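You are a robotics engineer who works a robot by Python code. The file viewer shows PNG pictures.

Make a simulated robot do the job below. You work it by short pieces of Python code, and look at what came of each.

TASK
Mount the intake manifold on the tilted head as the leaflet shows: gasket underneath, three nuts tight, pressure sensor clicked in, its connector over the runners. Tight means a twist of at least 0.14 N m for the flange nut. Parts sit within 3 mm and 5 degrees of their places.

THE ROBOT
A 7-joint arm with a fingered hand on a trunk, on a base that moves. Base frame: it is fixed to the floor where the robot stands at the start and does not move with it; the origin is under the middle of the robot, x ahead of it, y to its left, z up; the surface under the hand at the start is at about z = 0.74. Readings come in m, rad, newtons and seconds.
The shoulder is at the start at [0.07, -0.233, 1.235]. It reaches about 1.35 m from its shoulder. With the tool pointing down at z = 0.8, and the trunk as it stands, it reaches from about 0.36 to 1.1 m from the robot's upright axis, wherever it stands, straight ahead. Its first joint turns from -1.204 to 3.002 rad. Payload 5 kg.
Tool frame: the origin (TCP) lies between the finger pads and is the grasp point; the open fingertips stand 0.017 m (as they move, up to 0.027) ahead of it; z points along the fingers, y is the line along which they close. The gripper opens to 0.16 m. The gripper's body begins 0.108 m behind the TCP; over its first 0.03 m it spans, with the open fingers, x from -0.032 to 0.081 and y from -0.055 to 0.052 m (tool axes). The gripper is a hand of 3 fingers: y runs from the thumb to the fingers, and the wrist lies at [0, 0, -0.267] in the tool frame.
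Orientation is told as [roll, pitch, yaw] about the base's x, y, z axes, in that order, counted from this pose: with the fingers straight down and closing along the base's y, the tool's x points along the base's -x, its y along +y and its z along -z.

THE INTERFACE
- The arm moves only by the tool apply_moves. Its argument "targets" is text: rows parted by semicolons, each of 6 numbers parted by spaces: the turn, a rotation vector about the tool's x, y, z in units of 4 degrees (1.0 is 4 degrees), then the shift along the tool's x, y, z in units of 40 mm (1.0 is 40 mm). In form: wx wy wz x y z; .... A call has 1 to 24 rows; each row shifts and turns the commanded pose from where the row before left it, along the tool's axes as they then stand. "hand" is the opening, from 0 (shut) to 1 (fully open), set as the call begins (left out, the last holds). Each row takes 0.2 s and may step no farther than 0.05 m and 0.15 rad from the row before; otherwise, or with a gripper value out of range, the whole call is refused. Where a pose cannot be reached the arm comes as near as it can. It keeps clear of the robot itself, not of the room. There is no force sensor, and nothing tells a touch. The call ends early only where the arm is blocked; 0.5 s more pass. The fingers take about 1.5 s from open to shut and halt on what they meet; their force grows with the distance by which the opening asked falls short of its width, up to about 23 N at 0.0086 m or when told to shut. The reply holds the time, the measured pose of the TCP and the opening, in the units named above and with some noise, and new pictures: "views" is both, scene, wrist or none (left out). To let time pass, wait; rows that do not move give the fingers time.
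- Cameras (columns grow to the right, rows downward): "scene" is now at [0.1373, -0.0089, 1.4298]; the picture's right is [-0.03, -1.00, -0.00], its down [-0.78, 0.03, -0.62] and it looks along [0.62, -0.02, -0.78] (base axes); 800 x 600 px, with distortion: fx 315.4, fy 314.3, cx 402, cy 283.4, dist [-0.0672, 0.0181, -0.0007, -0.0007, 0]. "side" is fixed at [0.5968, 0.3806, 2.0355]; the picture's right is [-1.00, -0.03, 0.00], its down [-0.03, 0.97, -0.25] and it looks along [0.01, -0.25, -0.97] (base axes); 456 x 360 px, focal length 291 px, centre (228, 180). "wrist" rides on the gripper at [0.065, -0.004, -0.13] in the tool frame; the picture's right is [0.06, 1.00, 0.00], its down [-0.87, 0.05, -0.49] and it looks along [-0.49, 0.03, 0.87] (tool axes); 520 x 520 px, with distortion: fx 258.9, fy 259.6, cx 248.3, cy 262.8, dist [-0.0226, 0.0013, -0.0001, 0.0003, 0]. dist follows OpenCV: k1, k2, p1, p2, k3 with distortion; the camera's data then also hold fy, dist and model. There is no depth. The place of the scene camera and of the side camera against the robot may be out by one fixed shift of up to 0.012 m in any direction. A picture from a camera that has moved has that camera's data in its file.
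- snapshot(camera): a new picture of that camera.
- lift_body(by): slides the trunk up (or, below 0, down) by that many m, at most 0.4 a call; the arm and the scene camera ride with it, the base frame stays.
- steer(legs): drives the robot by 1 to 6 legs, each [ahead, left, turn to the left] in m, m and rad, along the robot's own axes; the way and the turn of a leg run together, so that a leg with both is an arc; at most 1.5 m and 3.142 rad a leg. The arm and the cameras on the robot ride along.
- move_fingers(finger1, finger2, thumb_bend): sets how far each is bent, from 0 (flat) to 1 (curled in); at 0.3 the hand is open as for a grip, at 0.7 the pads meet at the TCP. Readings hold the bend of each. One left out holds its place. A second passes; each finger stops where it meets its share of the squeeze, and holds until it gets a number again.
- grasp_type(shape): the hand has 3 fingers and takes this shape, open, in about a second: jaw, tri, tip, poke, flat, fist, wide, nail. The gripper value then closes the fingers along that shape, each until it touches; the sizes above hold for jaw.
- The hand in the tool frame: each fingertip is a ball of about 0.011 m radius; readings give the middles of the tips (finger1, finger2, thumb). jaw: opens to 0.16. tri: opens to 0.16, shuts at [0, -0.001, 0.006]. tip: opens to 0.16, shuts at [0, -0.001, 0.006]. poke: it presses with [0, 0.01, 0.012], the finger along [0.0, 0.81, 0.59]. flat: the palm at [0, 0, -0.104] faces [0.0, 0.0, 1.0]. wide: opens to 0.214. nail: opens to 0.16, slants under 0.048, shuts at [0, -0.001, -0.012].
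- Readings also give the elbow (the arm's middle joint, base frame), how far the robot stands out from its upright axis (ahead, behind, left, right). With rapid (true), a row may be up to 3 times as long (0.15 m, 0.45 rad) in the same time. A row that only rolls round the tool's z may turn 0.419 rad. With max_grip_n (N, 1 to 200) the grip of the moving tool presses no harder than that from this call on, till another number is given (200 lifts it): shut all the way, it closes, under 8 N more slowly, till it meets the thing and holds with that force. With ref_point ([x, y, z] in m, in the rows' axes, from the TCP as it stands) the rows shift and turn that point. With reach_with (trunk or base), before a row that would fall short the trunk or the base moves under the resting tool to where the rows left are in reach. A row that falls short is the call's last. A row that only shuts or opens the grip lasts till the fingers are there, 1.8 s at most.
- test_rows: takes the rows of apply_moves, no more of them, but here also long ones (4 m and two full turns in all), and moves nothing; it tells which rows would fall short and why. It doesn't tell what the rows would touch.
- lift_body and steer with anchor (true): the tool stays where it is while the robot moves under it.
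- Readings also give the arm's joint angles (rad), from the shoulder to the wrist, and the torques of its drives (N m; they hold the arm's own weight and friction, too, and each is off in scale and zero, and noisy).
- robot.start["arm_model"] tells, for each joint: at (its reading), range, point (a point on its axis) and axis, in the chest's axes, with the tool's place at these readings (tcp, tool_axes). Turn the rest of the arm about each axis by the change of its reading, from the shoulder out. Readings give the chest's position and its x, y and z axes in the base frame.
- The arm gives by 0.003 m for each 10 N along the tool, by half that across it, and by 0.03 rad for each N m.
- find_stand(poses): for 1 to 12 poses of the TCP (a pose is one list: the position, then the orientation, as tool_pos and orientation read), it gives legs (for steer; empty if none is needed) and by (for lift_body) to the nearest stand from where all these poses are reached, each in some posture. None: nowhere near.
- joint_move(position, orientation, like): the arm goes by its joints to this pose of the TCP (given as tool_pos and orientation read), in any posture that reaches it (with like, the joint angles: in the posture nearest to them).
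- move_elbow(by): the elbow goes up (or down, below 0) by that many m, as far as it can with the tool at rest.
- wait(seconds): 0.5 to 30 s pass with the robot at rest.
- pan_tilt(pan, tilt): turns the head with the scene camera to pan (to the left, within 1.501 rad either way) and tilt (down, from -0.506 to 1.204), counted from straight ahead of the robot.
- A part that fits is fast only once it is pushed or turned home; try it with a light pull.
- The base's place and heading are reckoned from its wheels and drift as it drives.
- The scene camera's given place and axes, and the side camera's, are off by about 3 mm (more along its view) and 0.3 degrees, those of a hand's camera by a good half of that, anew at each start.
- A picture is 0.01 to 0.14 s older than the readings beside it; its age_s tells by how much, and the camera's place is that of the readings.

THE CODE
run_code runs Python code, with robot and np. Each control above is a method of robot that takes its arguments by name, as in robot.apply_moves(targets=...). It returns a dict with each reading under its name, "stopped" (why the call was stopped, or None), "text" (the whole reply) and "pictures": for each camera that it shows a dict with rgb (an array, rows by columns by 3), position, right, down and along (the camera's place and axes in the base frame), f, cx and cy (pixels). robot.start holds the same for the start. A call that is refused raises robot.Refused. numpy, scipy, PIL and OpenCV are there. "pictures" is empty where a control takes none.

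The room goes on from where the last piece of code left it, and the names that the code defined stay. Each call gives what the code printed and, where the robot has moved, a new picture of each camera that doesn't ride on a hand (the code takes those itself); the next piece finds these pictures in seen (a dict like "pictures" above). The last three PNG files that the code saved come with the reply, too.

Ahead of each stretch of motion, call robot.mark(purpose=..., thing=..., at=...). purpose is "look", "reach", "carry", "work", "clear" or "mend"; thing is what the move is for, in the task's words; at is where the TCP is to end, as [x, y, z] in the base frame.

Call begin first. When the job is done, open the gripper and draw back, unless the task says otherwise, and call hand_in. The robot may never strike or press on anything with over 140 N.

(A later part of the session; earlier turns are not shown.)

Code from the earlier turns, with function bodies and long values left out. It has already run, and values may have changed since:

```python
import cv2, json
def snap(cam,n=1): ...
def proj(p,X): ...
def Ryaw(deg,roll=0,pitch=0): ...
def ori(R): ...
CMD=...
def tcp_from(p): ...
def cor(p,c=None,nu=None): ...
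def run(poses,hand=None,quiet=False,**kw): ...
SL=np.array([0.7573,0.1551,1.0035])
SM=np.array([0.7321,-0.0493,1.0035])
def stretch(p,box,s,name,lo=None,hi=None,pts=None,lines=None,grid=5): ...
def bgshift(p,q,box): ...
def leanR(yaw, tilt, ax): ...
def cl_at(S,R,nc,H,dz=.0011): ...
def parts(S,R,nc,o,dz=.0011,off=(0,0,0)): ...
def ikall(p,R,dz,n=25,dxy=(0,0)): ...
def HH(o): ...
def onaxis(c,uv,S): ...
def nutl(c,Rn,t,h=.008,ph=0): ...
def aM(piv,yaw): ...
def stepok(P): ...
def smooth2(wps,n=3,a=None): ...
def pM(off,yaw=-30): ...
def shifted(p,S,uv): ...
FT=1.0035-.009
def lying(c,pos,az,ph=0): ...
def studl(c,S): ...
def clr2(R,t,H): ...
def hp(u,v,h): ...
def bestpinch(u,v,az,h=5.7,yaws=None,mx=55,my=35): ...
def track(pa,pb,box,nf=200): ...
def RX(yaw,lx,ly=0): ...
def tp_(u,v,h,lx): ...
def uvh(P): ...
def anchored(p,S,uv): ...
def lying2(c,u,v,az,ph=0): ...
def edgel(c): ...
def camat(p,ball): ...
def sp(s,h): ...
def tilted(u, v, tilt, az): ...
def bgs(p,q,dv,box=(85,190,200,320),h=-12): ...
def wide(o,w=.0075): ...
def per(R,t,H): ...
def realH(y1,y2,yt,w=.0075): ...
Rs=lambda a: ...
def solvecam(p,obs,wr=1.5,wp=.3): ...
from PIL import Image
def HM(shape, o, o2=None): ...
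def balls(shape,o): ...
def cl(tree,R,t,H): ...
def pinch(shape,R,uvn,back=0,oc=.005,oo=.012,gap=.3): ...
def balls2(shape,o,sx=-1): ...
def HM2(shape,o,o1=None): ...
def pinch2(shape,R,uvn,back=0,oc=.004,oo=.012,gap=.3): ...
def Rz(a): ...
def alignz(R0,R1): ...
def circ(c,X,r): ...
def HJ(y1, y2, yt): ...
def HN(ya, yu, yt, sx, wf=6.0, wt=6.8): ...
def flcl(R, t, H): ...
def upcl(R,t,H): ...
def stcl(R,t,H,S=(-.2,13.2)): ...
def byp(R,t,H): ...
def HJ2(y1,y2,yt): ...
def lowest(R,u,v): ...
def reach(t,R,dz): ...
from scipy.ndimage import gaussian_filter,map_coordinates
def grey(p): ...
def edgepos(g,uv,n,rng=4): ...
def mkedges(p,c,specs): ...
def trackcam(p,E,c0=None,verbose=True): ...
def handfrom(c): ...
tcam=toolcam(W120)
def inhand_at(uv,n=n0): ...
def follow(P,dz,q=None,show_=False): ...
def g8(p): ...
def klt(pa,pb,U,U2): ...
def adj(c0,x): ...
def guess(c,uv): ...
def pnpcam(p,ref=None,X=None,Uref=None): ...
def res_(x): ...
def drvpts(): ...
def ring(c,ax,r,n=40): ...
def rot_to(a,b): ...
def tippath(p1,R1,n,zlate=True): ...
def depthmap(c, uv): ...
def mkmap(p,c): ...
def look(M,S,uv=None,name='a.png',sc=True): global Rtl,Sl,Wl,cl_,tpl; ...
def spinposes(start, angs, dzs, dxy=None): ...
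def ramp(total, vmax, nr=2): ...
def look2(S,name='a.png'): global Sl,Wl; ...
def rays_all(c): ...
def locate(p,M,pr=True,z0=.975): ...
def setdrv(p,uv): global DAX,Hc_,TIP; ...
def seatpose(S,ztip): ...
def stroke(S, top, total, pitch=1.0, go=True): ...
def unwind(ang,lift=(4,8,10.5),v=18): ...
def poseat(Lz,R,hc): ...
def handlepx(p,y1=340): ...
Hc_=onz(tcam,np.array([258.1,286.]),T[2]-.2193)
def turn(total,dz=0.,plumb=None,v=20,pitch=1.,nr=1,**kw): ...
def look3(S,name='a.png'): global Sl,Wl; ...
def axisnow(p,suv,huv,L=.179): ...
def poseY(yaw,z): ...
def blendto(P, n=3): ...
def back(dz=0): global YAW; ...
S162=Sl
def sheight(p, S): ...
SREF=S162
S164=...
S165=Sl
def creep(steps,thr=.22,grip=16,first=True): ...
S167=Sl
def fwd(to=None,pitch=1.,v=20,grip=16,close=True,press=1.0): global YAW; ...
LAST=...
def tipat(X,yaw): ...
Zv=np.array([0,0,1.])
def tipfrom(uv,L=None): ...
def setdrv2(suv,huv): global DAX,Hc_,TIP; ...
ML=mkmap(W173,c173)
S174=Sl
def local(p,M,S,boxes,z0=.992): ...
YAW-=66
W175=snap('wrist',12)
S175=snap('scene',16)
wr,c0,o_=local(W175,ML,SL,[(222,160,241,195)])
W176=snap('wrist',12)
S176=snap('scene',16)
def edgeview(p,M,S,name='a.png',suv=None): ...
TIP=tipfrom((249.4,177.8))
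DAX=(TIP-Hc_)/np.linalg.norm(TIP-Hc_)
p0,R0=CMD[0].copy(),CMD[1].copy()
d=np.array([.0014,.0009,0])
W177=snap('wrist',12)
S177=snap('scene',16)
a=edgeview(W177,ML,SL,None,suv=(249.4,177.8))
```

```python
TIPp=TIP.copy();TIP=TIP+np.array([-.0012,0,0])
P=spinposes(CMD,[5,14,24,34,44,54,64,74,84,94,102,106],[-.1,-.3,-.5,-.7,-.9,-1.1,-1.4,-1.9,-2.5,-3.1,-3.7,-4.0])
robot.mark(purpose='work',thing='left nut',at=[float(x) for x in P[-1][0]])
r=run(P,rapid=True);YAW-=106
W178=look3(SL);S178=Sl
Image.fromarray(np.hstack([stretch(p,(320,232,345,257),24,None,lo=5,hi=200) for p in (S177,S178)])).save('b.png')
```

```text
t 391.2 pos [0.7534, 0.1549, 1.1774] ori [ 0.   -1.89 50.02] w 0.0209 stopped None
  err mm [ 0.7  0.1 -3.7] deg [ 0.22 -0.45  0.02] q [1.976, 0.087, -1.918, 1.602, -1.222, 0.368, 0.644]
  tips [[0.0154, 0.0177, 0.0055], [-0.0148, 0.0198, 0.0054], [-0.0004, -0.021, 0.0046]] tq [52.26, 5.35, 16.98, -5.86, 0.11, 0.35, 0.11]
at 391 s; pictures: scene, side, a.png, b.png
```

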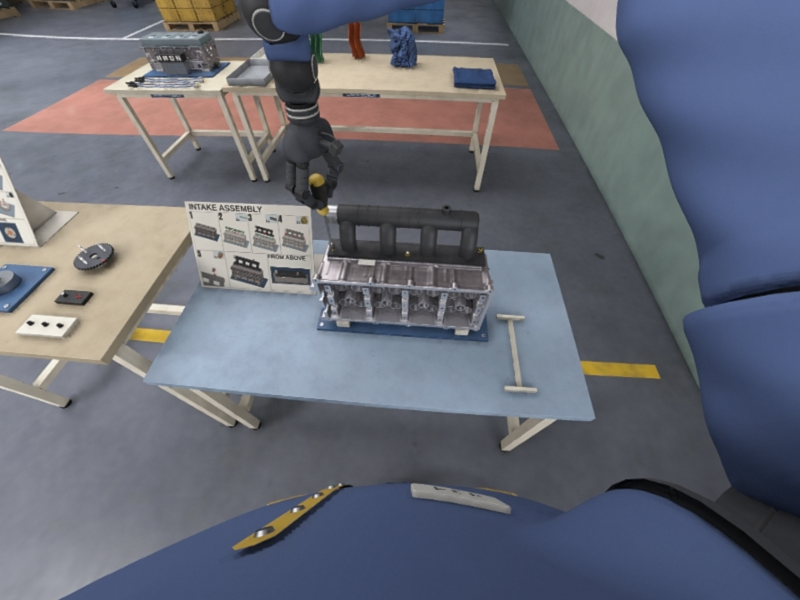

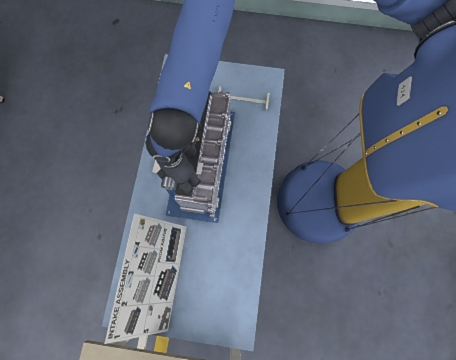

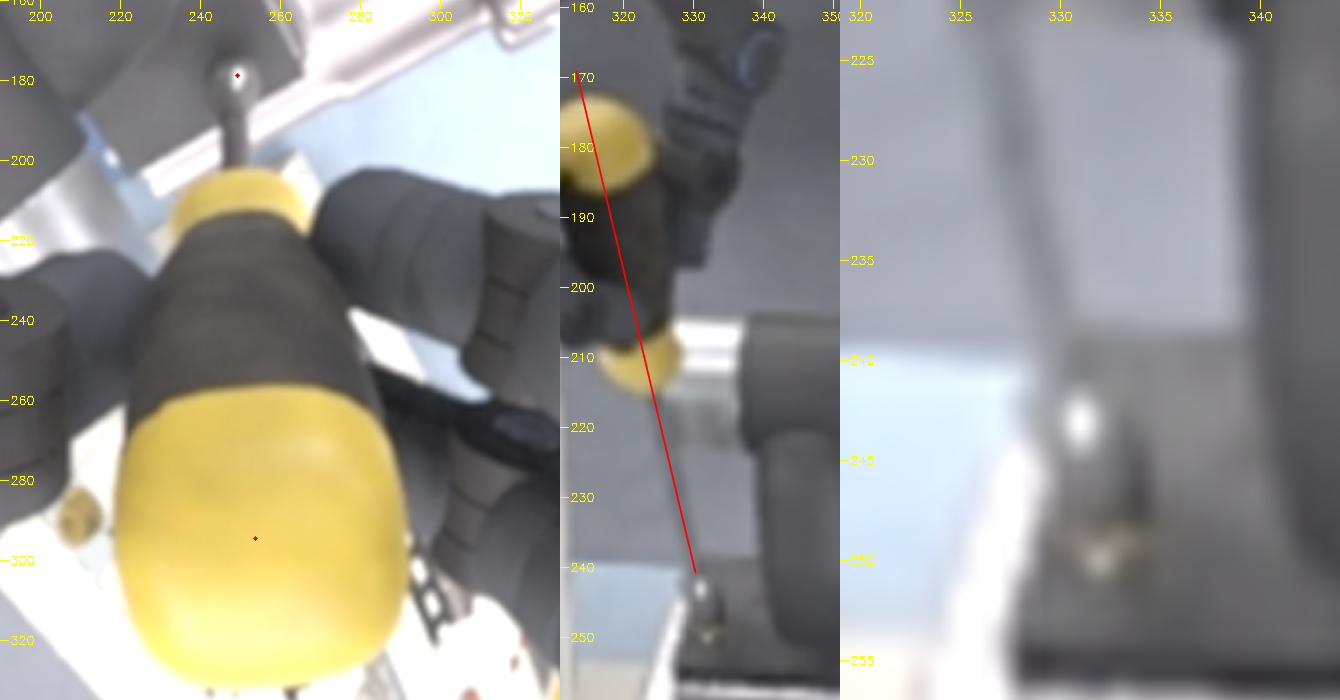

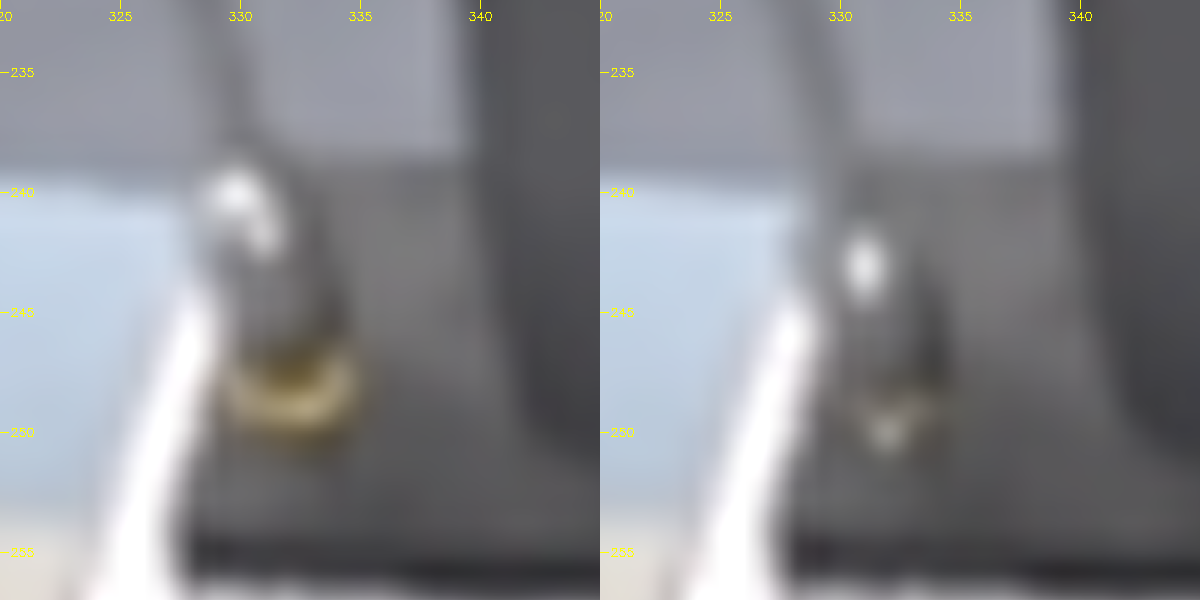

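```python
a1=CMD[0]+CMD[1]@tipfrom((249.3,181));a0=P[0][0]+P[0][1]@TIPp
print((a0-SL)*1e3,(a1-SL)*1e3)
PV=(a0+a1)/2;Y0,Y1=226.,-48.
YAW=float(np.degrees(ori(CMD[1]))[2])
r=fwd(close=False,pitch=4.)
r=run([tuple(CMD)],hand=.034/.16)
def look3(S,name='a.png'):
    global Wl,Sl
    Wl=snap('wrist',6);Sl=snap('scene',10)
    a=stretch(Wl,(190,160,330,335),4,None,lo=0,hi=230,grid=20,pts=[(249.6,180),(255.5,290)])
    cs=dict(cor(Sl));u=proj(cs,S);u2=proj(cs,S+[0,0,.12]);x0,y0=int(u2[0])-22,int(u[1])-88
    b=stretch(Sl,(x0,y0,x0+44,y0+100),7,None,lo=0,hi=220,grid=10,lines=[(proj(cs,np.array([S+[0,0,.025],S+[0,0,.24]])),(255,0,0))])
    x0,y0=int(u[0])-12,int(u[1])-25
    c=stretch(Sl,(x0,y0,x0+25,y0+35),20,None,lo=5,hi=170)
    Image.fromarray(np.hstack([a,b,c])).save(name);return Wl
W179=look3(SL);S179=Sl;print(sheight(Sl,SL))
```

```text
[-2.7207  2.0816  5.5399] [-2.3155  4.5691  1.73  ]
t 392.9 pos [0.7533, 0.156, 1.1763] ori [  0.11  -0.4  -48.13] w 0.0208 stopped None
  err mm [-0.4 -1.4 -3.8] deg [-0.22 -0.35 -0.13] q [1.974, 0.063, -1.927, 1.571, -1.244, 0.389, 2.342]
  tips [[0.0154, 0.0177, 0.0055], [-0.0148, 0.0198, 0.0054], [-0.0004, -0.021, 0.0046]] tq [52.26, 5.86, 16.93, -5.58, 0.11, 0.36, 0.15]
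t 394.0 pos [0.753, 0.1558, 1.1759] ori [  0.17  -0.34 -48.13] w 0.034 stopped None
  err mm [-0.7 -1.6 -4.2] deg [-0.14 -0.36 -0.13] q [1.972, 0.063, -1.925, 1.571, -1.244, 0.389, 2.34]
  tips [[0.0149, 0.0264, 0.0062], [-0.0151, 0.0284, 0.0072], [0.0001, -0.0287, 0.0048]] tq [51.91, 6.77, 17.61, -5.87, 0.14, 0.11, 0.07]
[312.72 179.37 321.28 210.68]
at 394 s; pictures: scene, side, a.png
```

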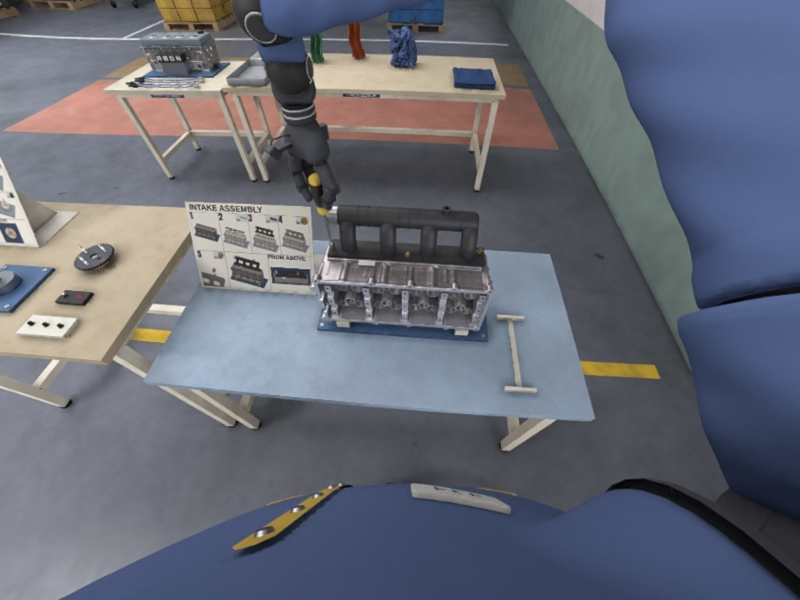

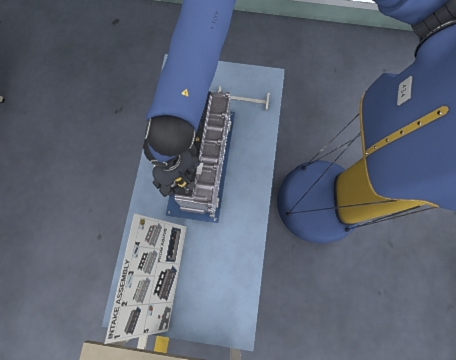

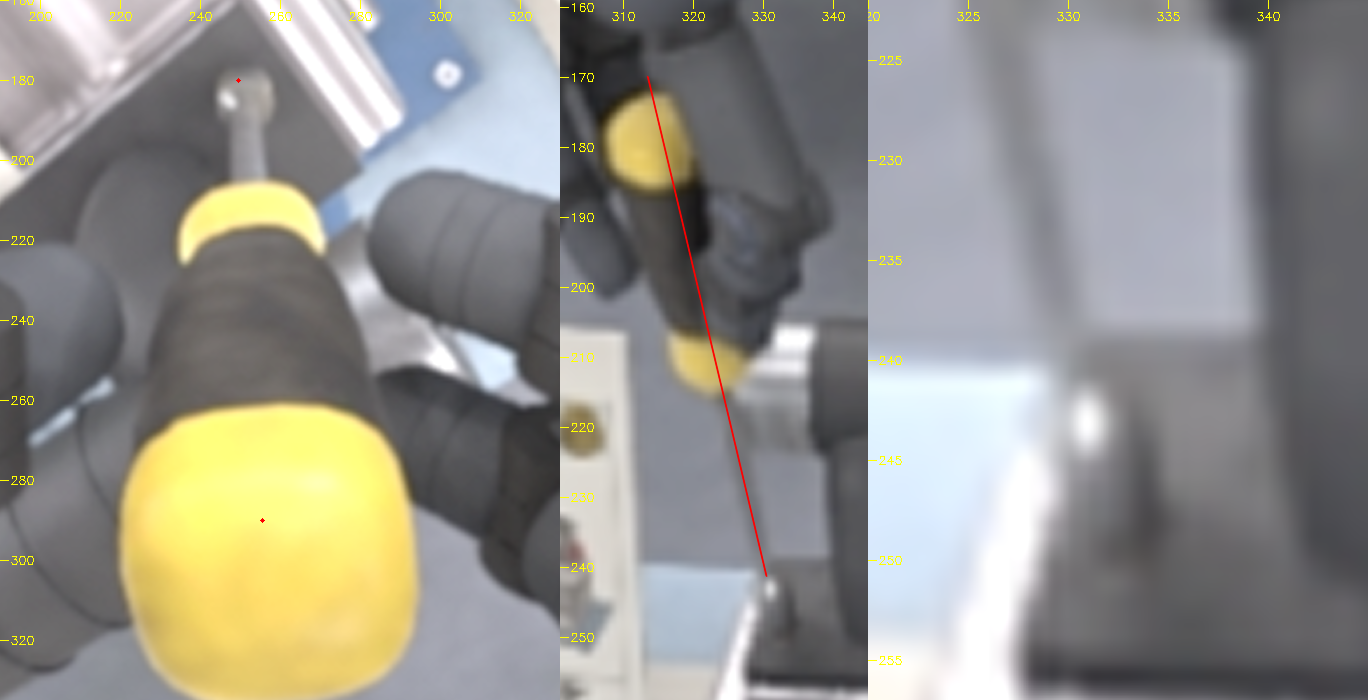

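```python
def zheight(p,S):
    cs=dict(cor(p));sh=bgshift(SREF,p,(340,262,490,325))[0];cr=dict(cor(SREF))
    zs=np.arange(.09,.27,.0002);rgb=p['rgb'].astype(float);yl=(rgb[...,0]-rgb[...,2]);out=0
    for dy in (-.002,0,.002):
        uv=proj(cr,S+np.c_[0*zs,0*zs+dy,zs])+sh;out=out+map_coordinates(yl,[uv[:,1]-.5,uv[:,0]-.5],order=3)/3
    res=[]
    for lo,hi,sg in ((.09,.135,1),(.135,.165,-1),(.215,.27,-1)):
        k=(zs>lo)&(zs<hi);v=out[k];mid=(np.percentile(v,95)+np.percentile(v,5))/2;ix=np.where(v>mid)[0];res.append(zs[k][ix[0] if sg>0 else ix[-1]]*1e3)
    return np.round(res,1)
for n,p in (('162',S162),('164',S164),('165',S165),('167',S167),('M now',None)):
    if p is not None: print(n,zheight(p,SM))
print('L',zheight(S179,SL))
PV[:2]+=[.0012,-.0005]
LOGL=[]
r=back(dz=1.);W180=look3(SL,'b.png');print('z',zheight(Sl,SL))
for k in range(2):
    r=fwd(press=.5,pitch=.6)
    if abs(r['joint torques'][6])>.25 or r['stopped']: break
    r=back();W181=look3(SL,'a.png');print('z',zheight(Sl,SL))
```

```text
162 [112.8 138.8 230.8]
164 [111.  138.4 229.4]
165 [109.4 138.  227.8]
167 [108.6 138.  226.6]
L [114.4 139.  231.4]
t 397.7 pos [0.757, 0.1554, 1.1772] ori [   0.11    0.4  -133.96] w 0.048 stopped None
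  err mm [ 2.1 -3.6 -3.9] deg [ 0.21 -0.36  0.04] q [2.347, -0.187, -2.513, 1.656, -0.417, 0.672, -2.068]
  tips [[0.0147, 0.0335, 0.0061], [-0.0155, 0.0351, 0.0071], [-0.0002, -0.0357, 0.0049]] tq [46.88, 15.13, 7.11, -11.21, 0.02, 0.05, 0.06]
z [114.8 139.2 231.8]
t 403.0 pos [0.7552, 0.1546, 1.1788] ori [  0.06  -0.17 -47.96] w 0.023 stopped None
  err mm [ 0.3 -2.3 -1.3] deg [-0.09 -0.16  0.04] q [1.993, 0.059, -1.948, 1.571, -1.223, 0.415, 2.339]
  tips [[0.0159, 0.021, 0.0059], [-0.0154, 0.0201, 0.0063], [0.0001, -0.0226, 0.0041]] tq [53.38, 7.31, 18.01, -6.79, 0.02, 0.32, 0.08]
t 407.3 pos [0.7546, 0.1558, 1.1762] ori [  -0.06    0.29 -133.84] w 0.0465 stopped None
  err mm [-0.3 -3.2 -3.9] deg [ 0.25 -0.16  0.16] q [2.347, -0.188, -2.515, 1.656, -0.415, 0.674, -2.068]
  tips [[0.015, 0.0347, 0.0065], [-0.0152, 0.0348, 0.0073], [0.0006, -0.0352, 0.0045]] tq [46.95, 14.76, 7.04, -11.28, 0.0, 0.22, 0.13]
z [113.8 138.8 229.8]
t 412.4 pos [0.7548, 0.1555, 1.1765] ori [  0.34  -0.06 -48.3 ] w 0.0209 stopped None
  err mm [-0.1 -1.4 -2.6] deg [ 0.19 -0.29 -0.3 ] q [1.99, 0.061, -1.948, 1.576, -1.218, 0.405, 2.351]
  tips [[0.0153, 0.0223, 0.0057], [-0.015, 0.0206, 0.0061], [-0.0001, -0.0209, 0.0041]] tq [51.77, 6.75, 17.41, -5.89, 0.06, 0.2, 0.1]
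t 416.7 pos [0.7543, 0.1539, 1.177] ori [   0.06    0.11 -134.01] w 0.0475 stopped None
  err mm [-0.6 -5.1 -2.1] deg [ 0.04 -0.12 -0.01] q [2.349, -0.19, -2.519, 1.656, -0.408, 0.675, -2.065]
  tips [[0.0151, 0.0352, 0.0063], [-0.0144, 0.0347, 0.0072], [0.0011, -0.0363, 0.005]] tq [46.61, 14.73, 6.9, -11.06, 0.14, 0.2, 0.1]
z [113.2 138.6 229.8]
at 417 s; pictures: scene, side, b.png, a.png
```

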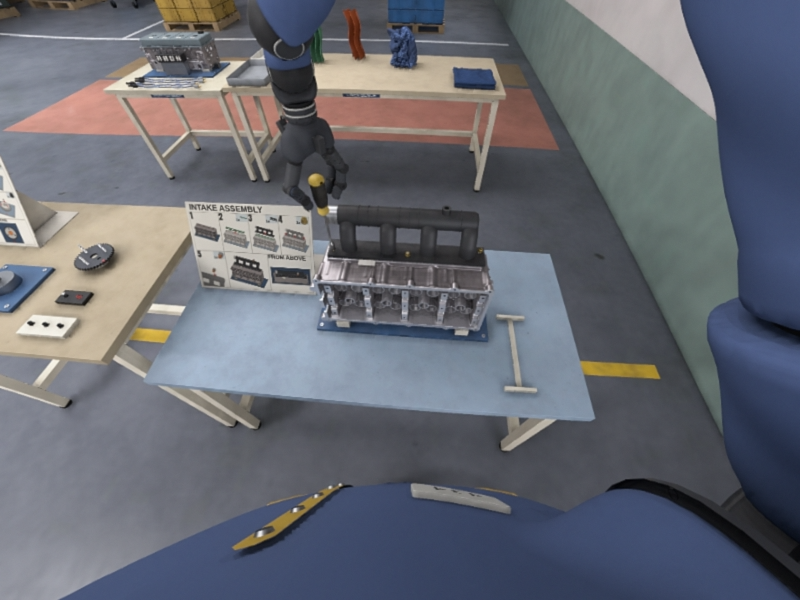

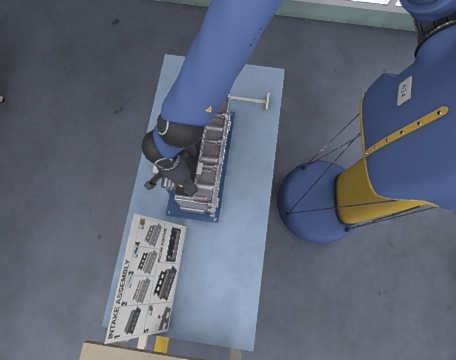

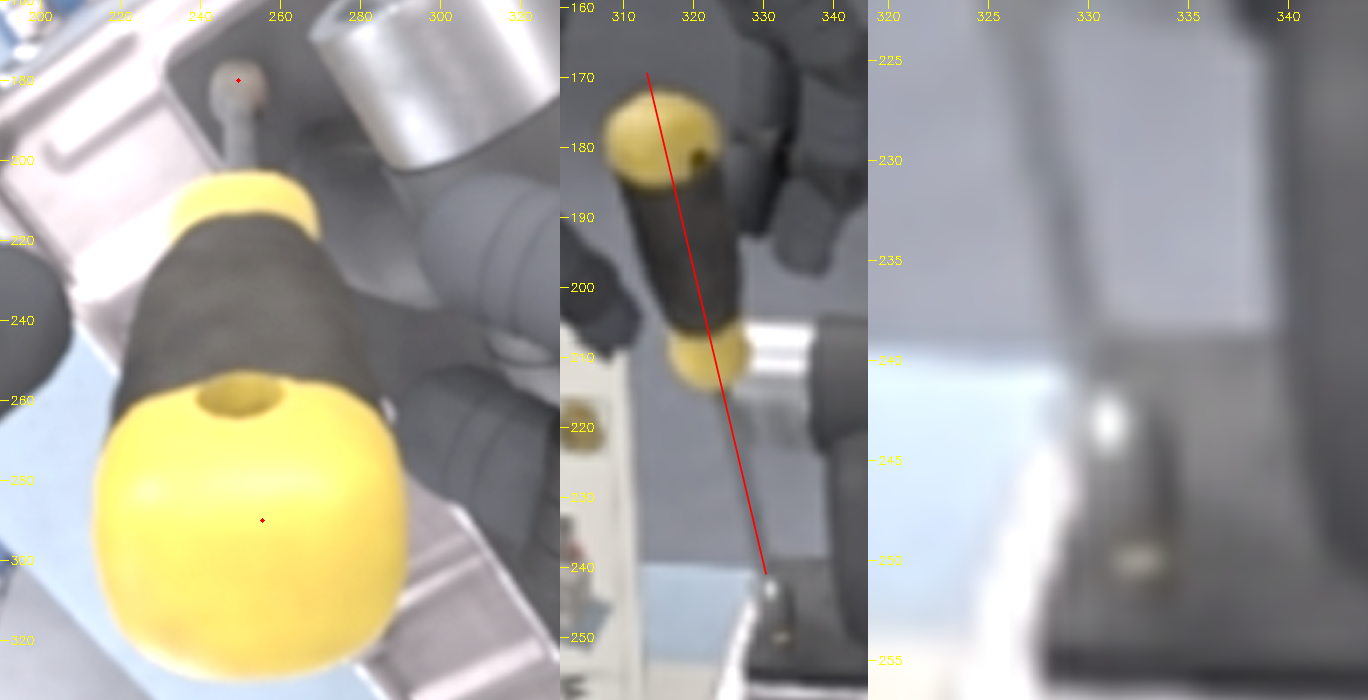

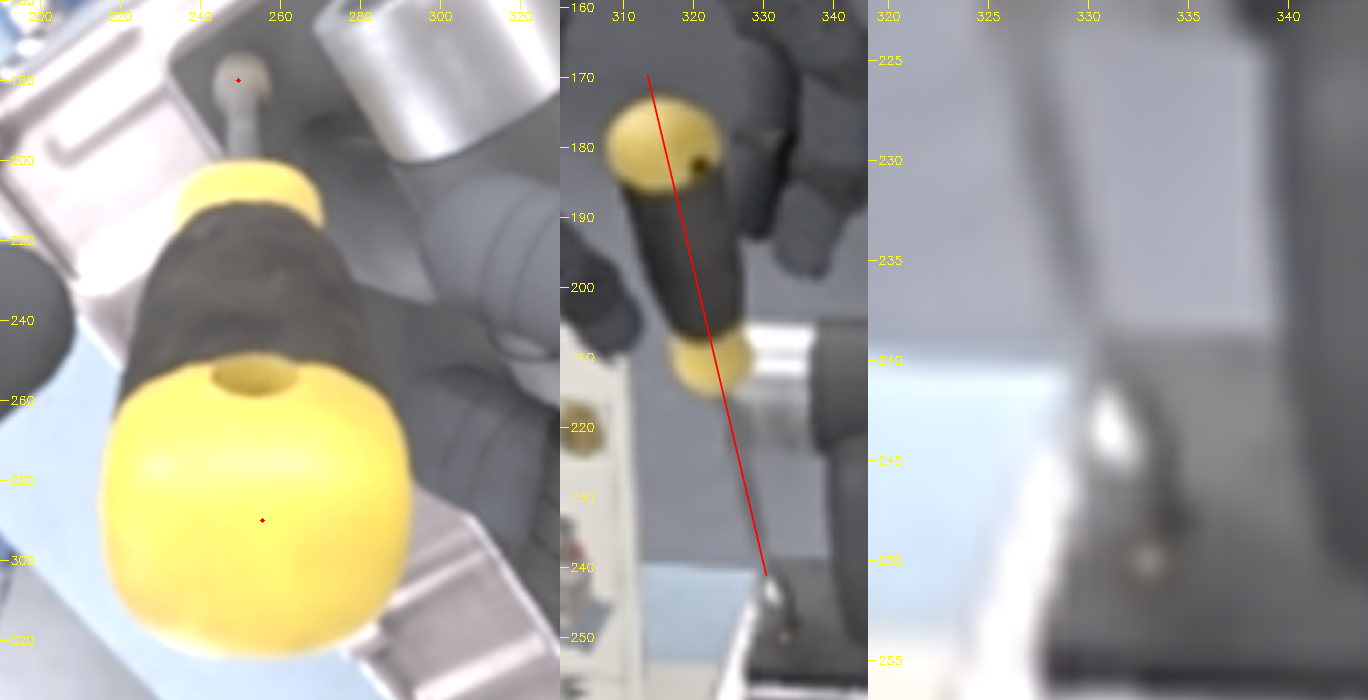

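```python
for k in range(3):
    r=fwd(press=.4,pitch=.7)
    if abs(r['joint torques'][6])>.25 or r['stopped'] or r['width']<.018: W182=look3(SL,'a.png');break
    r=back();W182=look3(SL,'a.png');print('z',zheight(Sl,SL))
```

```text
t 421.6 pos [0.7557, 0.1544, 1.1773] ori [  0.17  -0.29 -48.3 ] w 0.0225 stopped None
  err mm [ 0.8 -2.5 -0.9] deg [-0.1  -0.32 -0.3 ] q [1.988, 0.063, -1.948, 1.574, -1.22, 0.403, 2.353]
  tips [[0.0144, 0.0234, 0.0062], [-0.0147, 0.0215, 0.0051], [0.0003, -0.0209, 0.0036]] tq [52.47, 7.59, 18.45, -6.69, 0.02, 0.36, 0.1]
t 426.5 pos [0.7557, 0.1559, 1.1758] ori [  -0.06    0.34 -134.3 ] w 0.0479 stopped None
  err mm [ 0.8 -3.1 -2.4] deg [ 0.29 -0.2  -0.3 ] q [2.344, -0.185, -2.512, 1.658, -0.421, 0.668, -2.065]
  tips [[0.0154, 0.0333, 0.006], [-0.0148, 0.0338, 0.006], [0.0007, -0.0363, 0.0057]] tq [45.82, 15.4, 7.13, -11.25, 0.17, 0.22, 0.08]
z [112.  138.4 228. ]
t 431.5 pos [0.7558, 0.1536, 1.1751] ori [  0.34  -0.23 -48.53] w 0.022 stopped None
  err mm [ 0.9 -3.3 -2.2] deg [ 0.06 -0.41 -0.53] q [1.99, 0.063, -1.951, 1.576, -1.215, 0.405, 2.354]
  tips [[0.0144, 0.0231, 0.006], [-0.0151, 0.0186, 0.0063], [-0.0007, -0.02, 0.004]] tq [52.1, 6.49, 17.39, -6.51, 0.1, 0.23, 0.1]
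t 435.8 pos [0.7561, 0.1558, 1.1755] ori [   0.06   -0.06 -134.13] w 0.0482 stopped None
  err mm [ 1.2 -3.2 -1.8] deg [-0.08 -0.   -0.13] q [2.347, -0.187, -2.513, 1.658, -0.417, 0.674, -2.066]
  tips [[0.0152, 0.0349, 0.0064], [-0.0152, 0.0351, 0.0057], [-0.0001, -0.0355, 0.0053]] tq [46.61, 14.33, 7.52, -11.19, 0.13, 0.22, 0.1]
z [111.6 138.4 228.2]
t 440.3 pos [0.7549, 0.1534, 1.1754] ori [  0.4    0.06 -48.53] w 0.0243 stopped None
  err mm [ 0.  -3.5 -0.9] deg [ 0.31 -0.26 -0.53] q [1.99, 0.066, -1.95, 1.58, -1.211, 0.405, 2.356]
  tips [[0.0148, 0.0233, 0.0071], [-0.0147, 0.0193, 0.0054], [-0.0006, -0.0224, 0.0038]] tq [52.19, 6.77, 17.76, -6.26, -0.08, 0.26, 0.14]
t 444.6 pos [0.7551, 0.1537, 1.1742] ori [   0.      0.23 -134.3 ] w 0.0475 stopped None
  err mm [ 0.2 -5.3 -2.1] deg [ 0.16 -0.16 -0.3 ] q [2.347, -0.187, -2.517, 1.66, -0.412, 0.67, -2.059]
  tips [[0.0144, 0.0339, 0.006], [-0.0148, 0.0359, 0.0073], [0.0007, -0.0361, 0.005]] tq [46.39, 14.26, 7.45, -10.65, 0.16, 0.14, 0.08]
z [111.  138.2 227.2]
at 445 s; pictures: scene, side, a.png
```

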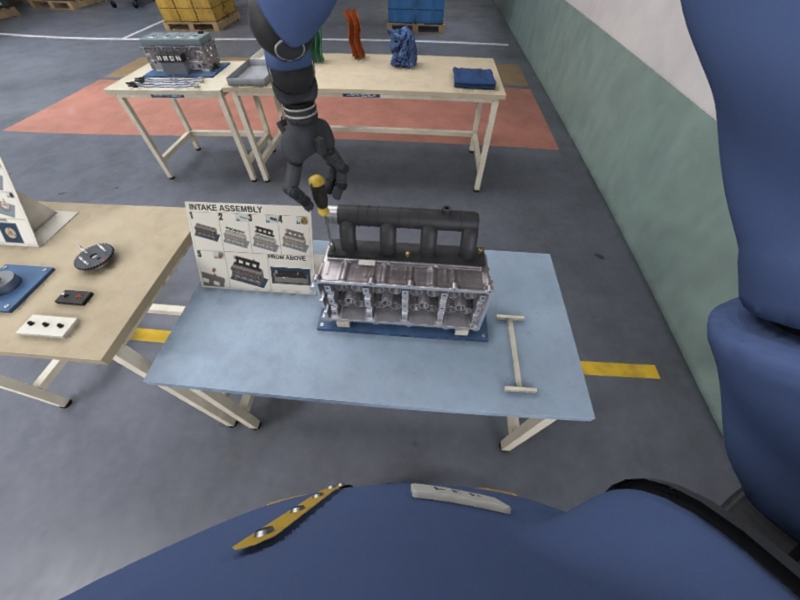

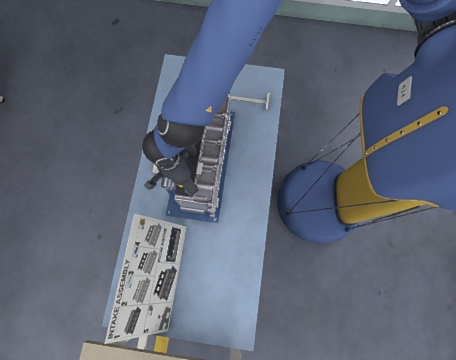

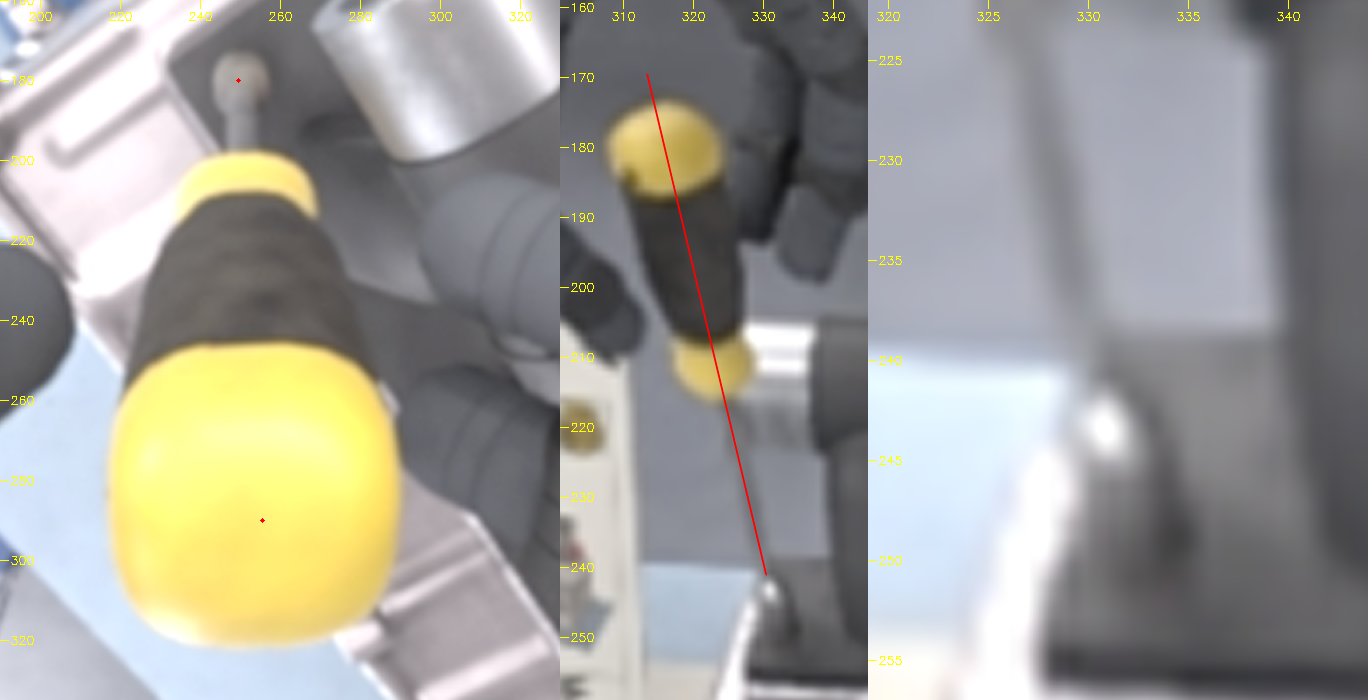

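```python
def creep(steps,thr=.24,grip=16,first=True,press=1.):
    for i,s in enumerate(steps):
        r=fwd(to=YAW-s,close=(first and i==0),grip=grip,v=20,press=press)
        if abs(r['joint torques'][6])>thr or r['stopped']: return True
    return False
hit=creep([122,76,76])
W183=look3(SL,'a.png');print(hit,YAW)
if not hit and LAST['width']>.019:
    r=back(dz=-1);W184=look3(SL,'b.png');print('z',zheight(Sl,SL))
```

```text
t 447.9 pos [0.7574, 0.1549, 1.1757] ori [ -0.34  -0.11 103.3 ] w 0.0214 stopped None
  err mm [-0.  -3.4  0.7] deg [ 0.19 -0.31 -0.7 ] q [2.023, 0.049, -2.005, 1.581, -1.15, 0.436, -0.274]
  tips [[0.0146, 0.021, 0.0064], [-0.0145, 0.0188, 0.0063], [-0.0002, -0.0218, 0.0047]] tq [49.81, 6.06, 15.03, -6.33, 0.03, 0.08, 0.06]
t 449.2 pos [0.7566, 0.1535, 1.1745] ori [ 0.06 -0.34 27.56] w 0.0214 stopped None
  err mm [-0.1 -3.1 -0.3] deg [ 0.21 -0.28 -0.44] q [1.977, 0.068, -1.941, 1.573, -1.227, 0.396, 1.021]
  tips [[0.0146, 0.021, 0.0064], [-0.0145, 0.0188, 0.0063], [-0.0002, -0.0218, 0.0047]] tq [51.87, 6.97, 16.86, -5.82, -0.1, 0.17, -0.11]
t 450.6 pos [0.7546, 0.1535, 1.1744] ori [  0.57   0.11 -48.41] w 0.0214 stopped None
  err mm [-0.3 -3.4 -0.2] deg [ 0.47 -0.35 -0.42] q [1.981, 0.07, -1.937, 1.581, -1.227, 0.394, 2.353]
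  tips [[0.0146, 0.021, 0.0064], [-0.0145, 0.0188, 0.0063], [-0.0002, -0.0218, 0.0047]] tq [51.92, 6.59, 16.59, -5.74, 0.06, 0.34, 0.1]
False -48.0
t 454.9 pos [0.7547, 0.1545, 1.1718] ori [  -0.06    0.29 -134.01] w 0.048 stopped None
  err mm [-0.2 -4.5 -1.8] deg [ 0.25 -0.16 -0.01] q [2.344, -0.188, -2.517, 1.662, -0.412, 0.665, -2.065]
  tips [[0.0151, 0.0347, 0.0059], [-0.0148, 0.0341, 0.0054], [-0.0001, -0.0361, 0.0046]] tq [46.77, 15.13, 7.73, -11.15, 0.22, 0.17, 0.21]
z [110.2 138.  226.8]
at 455 s; pictures: scene, side, a.png, b.png
```

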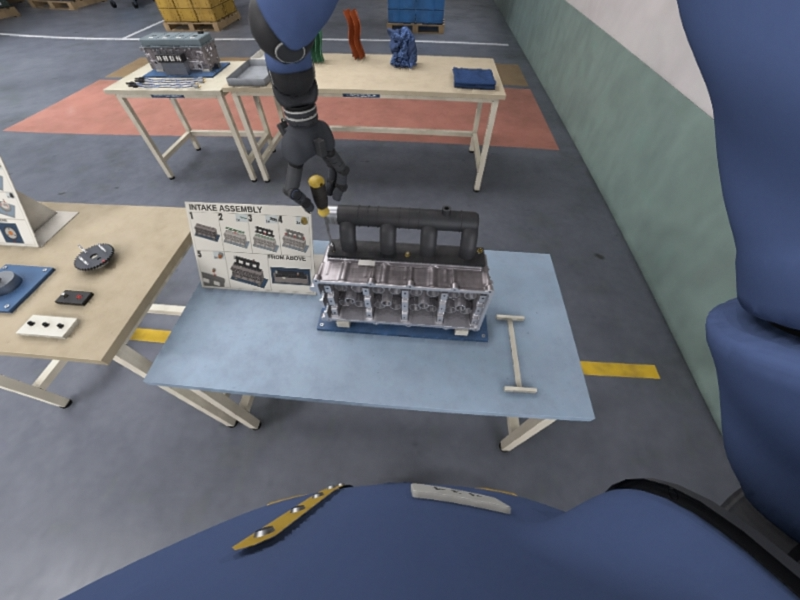

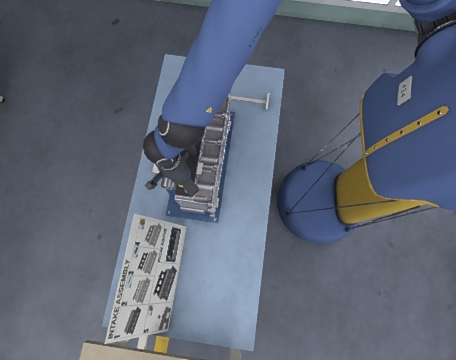

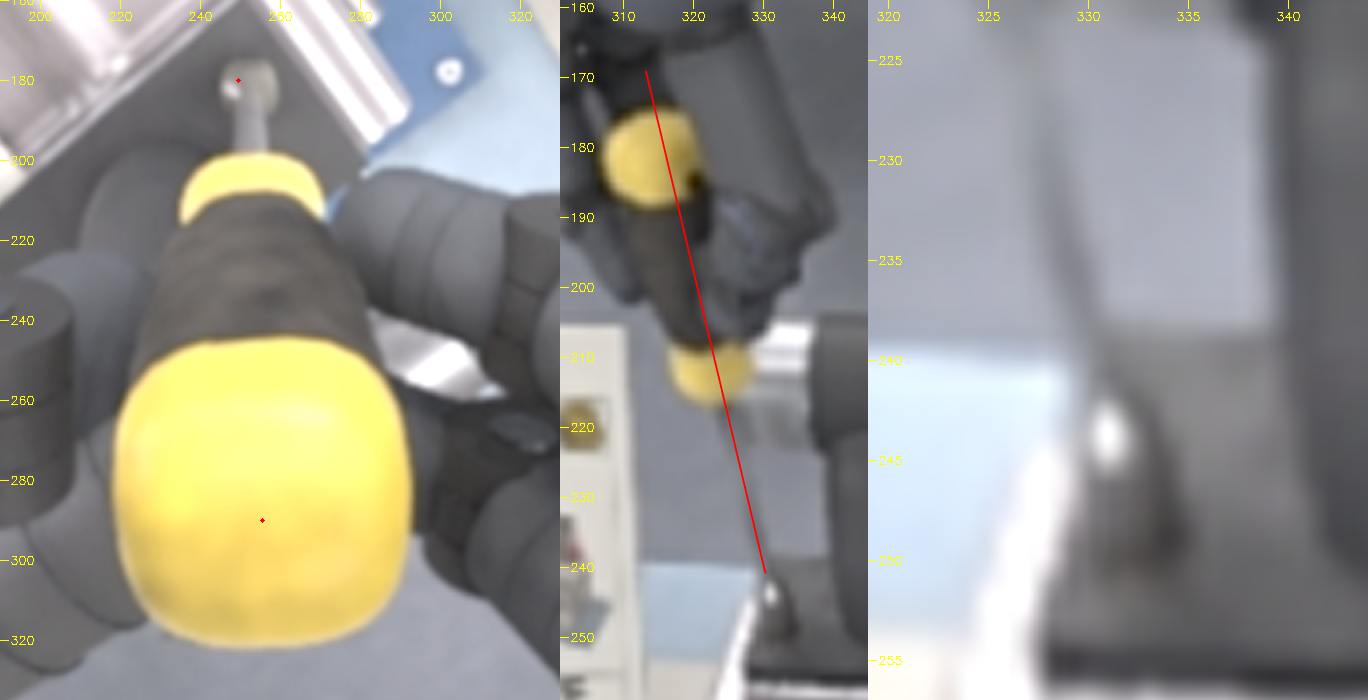

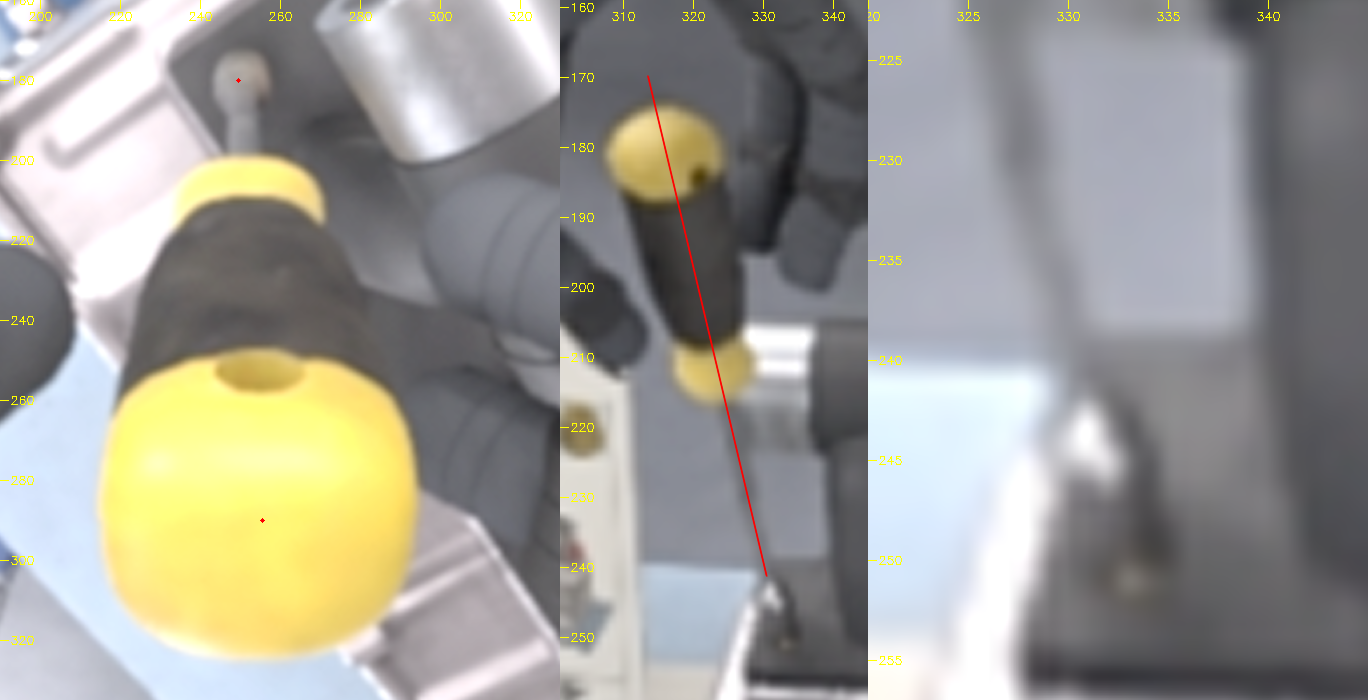

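```python
hit=creep([68,68,69,69],press=.5)
W185=look3(SL,'a.png');print(hit,YAW)
```

```text
t 457.4 pos [0.7558, 0.1546, 1.1716] ori [ -0.4    0.17 157.56] w 0.0199 stopped None
  err mm [-0.7 -4.7 -1.3] deg [ 0.31 -0.31 -0.44] q [2.112, 0.005, -2.138, 1.607, -0.984, 0.511, -1.148]
  tips [[0.0152, 0.0232, 0.0066], [-0.015, 0.0136, 0.0045], [0.0, -0.0193, 0.0037]] tq [51.42, 8.61, 14.62, -8.33, 0.18, 0.16, 0.09]
t 458.9 pos [0.7561, 0.1549, 1.1713] ori [-0.11  0.29 90.24] w 0.0191 stopped None
  err mm [-1.4 -3.  -1.4] deg [-0.29 -0.12  0.24] q [2.004, 0.051, -1.979, 1.573, -1.189, 0.422, -0.059]
  tips [[0.0152, 0.0231, 0.0071], [-0.0149, 0.0123, 0.0038], [0.0, -0.0193, 0.0037]] tq [51.25, 9.32, 16.29, -6.13, -0.42, 0.32, 0.34]
True 90.0
at 459 s; pictures: scene, side, a.png
```

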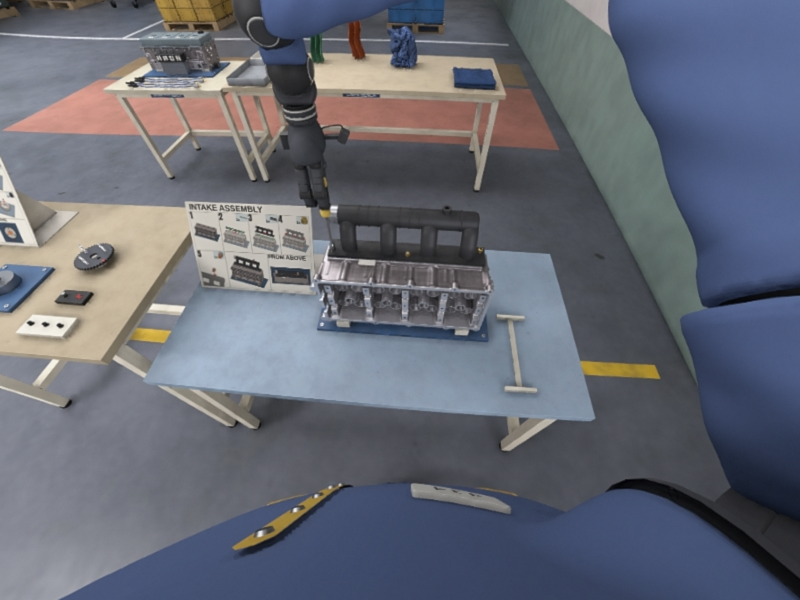

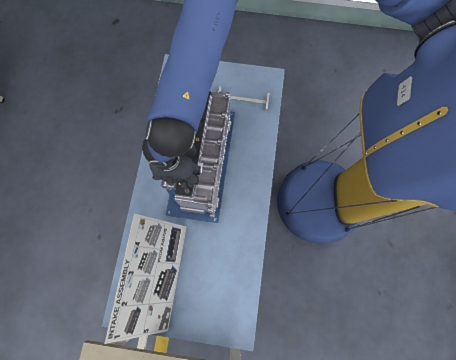

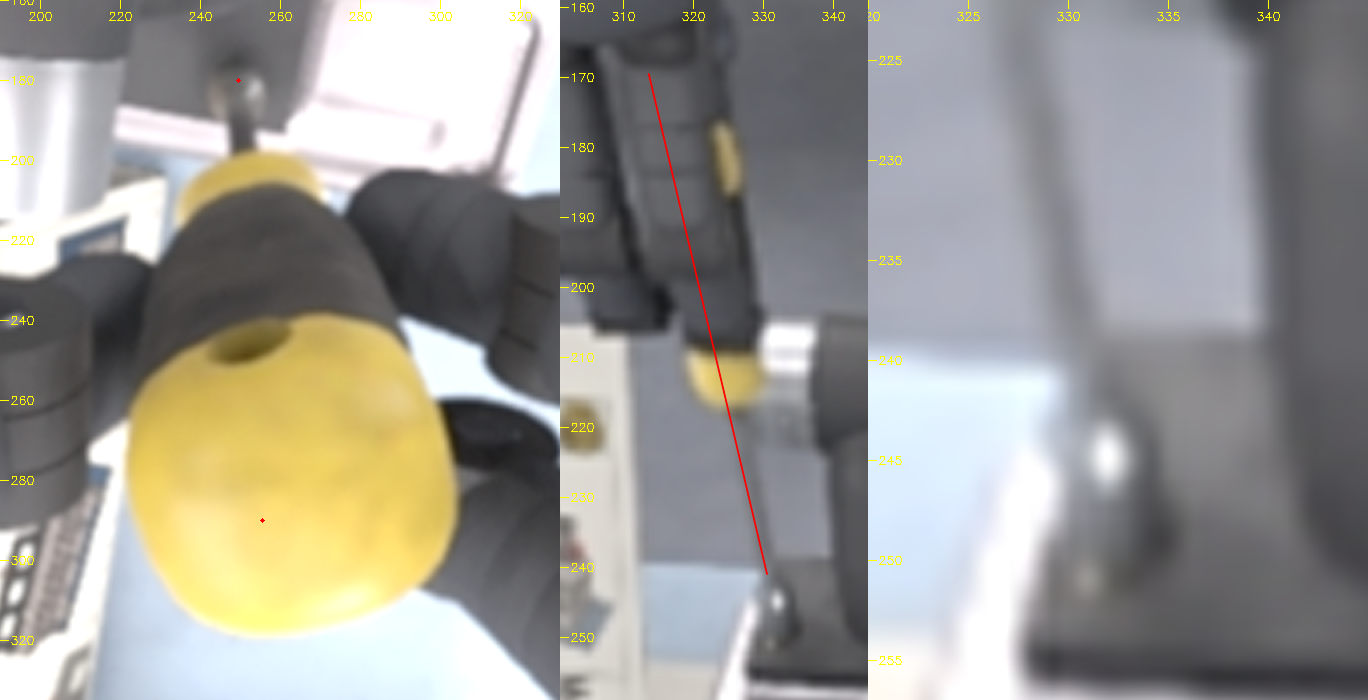

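```python
T_,H_=axisnow(W185,(249,182.3),(263,279),.178)
_,Rt_=tcp_from(W185);lean=(Rt_@((H_-T_)/np.linalg.norm(H_-T_)))[:2]
cor_=np.r_[-lean*.172*.8,0];print(cor_*1e3)
z=CMD[0][2];base=CMD[0]+CMD[1]@np.r_[H_[:2]*.8+T_[:2]*.2,0];hc=np.r_[H_[:2]*.8+T_[:2]*.2,0]
P=[(base+cor_*s-Ryaw(YAW-g)@hc,Ryaw(YAW-g)) for g,s in ((5,.4),(13,.8),(21,1),(26,1))]
r=run(P);YAW-=26
r=robot.wait(seconds=.5);LAST=r;print(r['joint torques'],r['orientation'])
W186=look3(SL,'a.png')
```

```text
sock [ -2.8   0.5 178. ] handle [  6.4   5.4 -41.3] lean deg xy [-1.55 -2.15]
[3.7174 5.1637 0.    ]
t 460.3 pos [0.7631, 0.1562, 1.1716] ori [-0.23 -0.17 64.4 ] w 0.019 stopped None
  err mm [ 0.4 -4.5 -1.1] deg [ 0.06 -0.28  0.4 ] q [1.997, 0.049, -1.974, 1.557, -1.197, 0.421, 0.377]
  tips [[0.0152, 0.0231, 0.0071], [-0.015, 0.0106, 0.0041], [0.0, -0.0193, 0.0037]] tq [53.47, 8.8, 16.77, -7.02, -0.61, -0.12, 0.47]
[54.22, 8.83, 17.05, -6.92, -0.59, -0.08, 0.53] [-0.004, -0.003, 1.124]
at 461 s; pictures: scene, side, a.png
```

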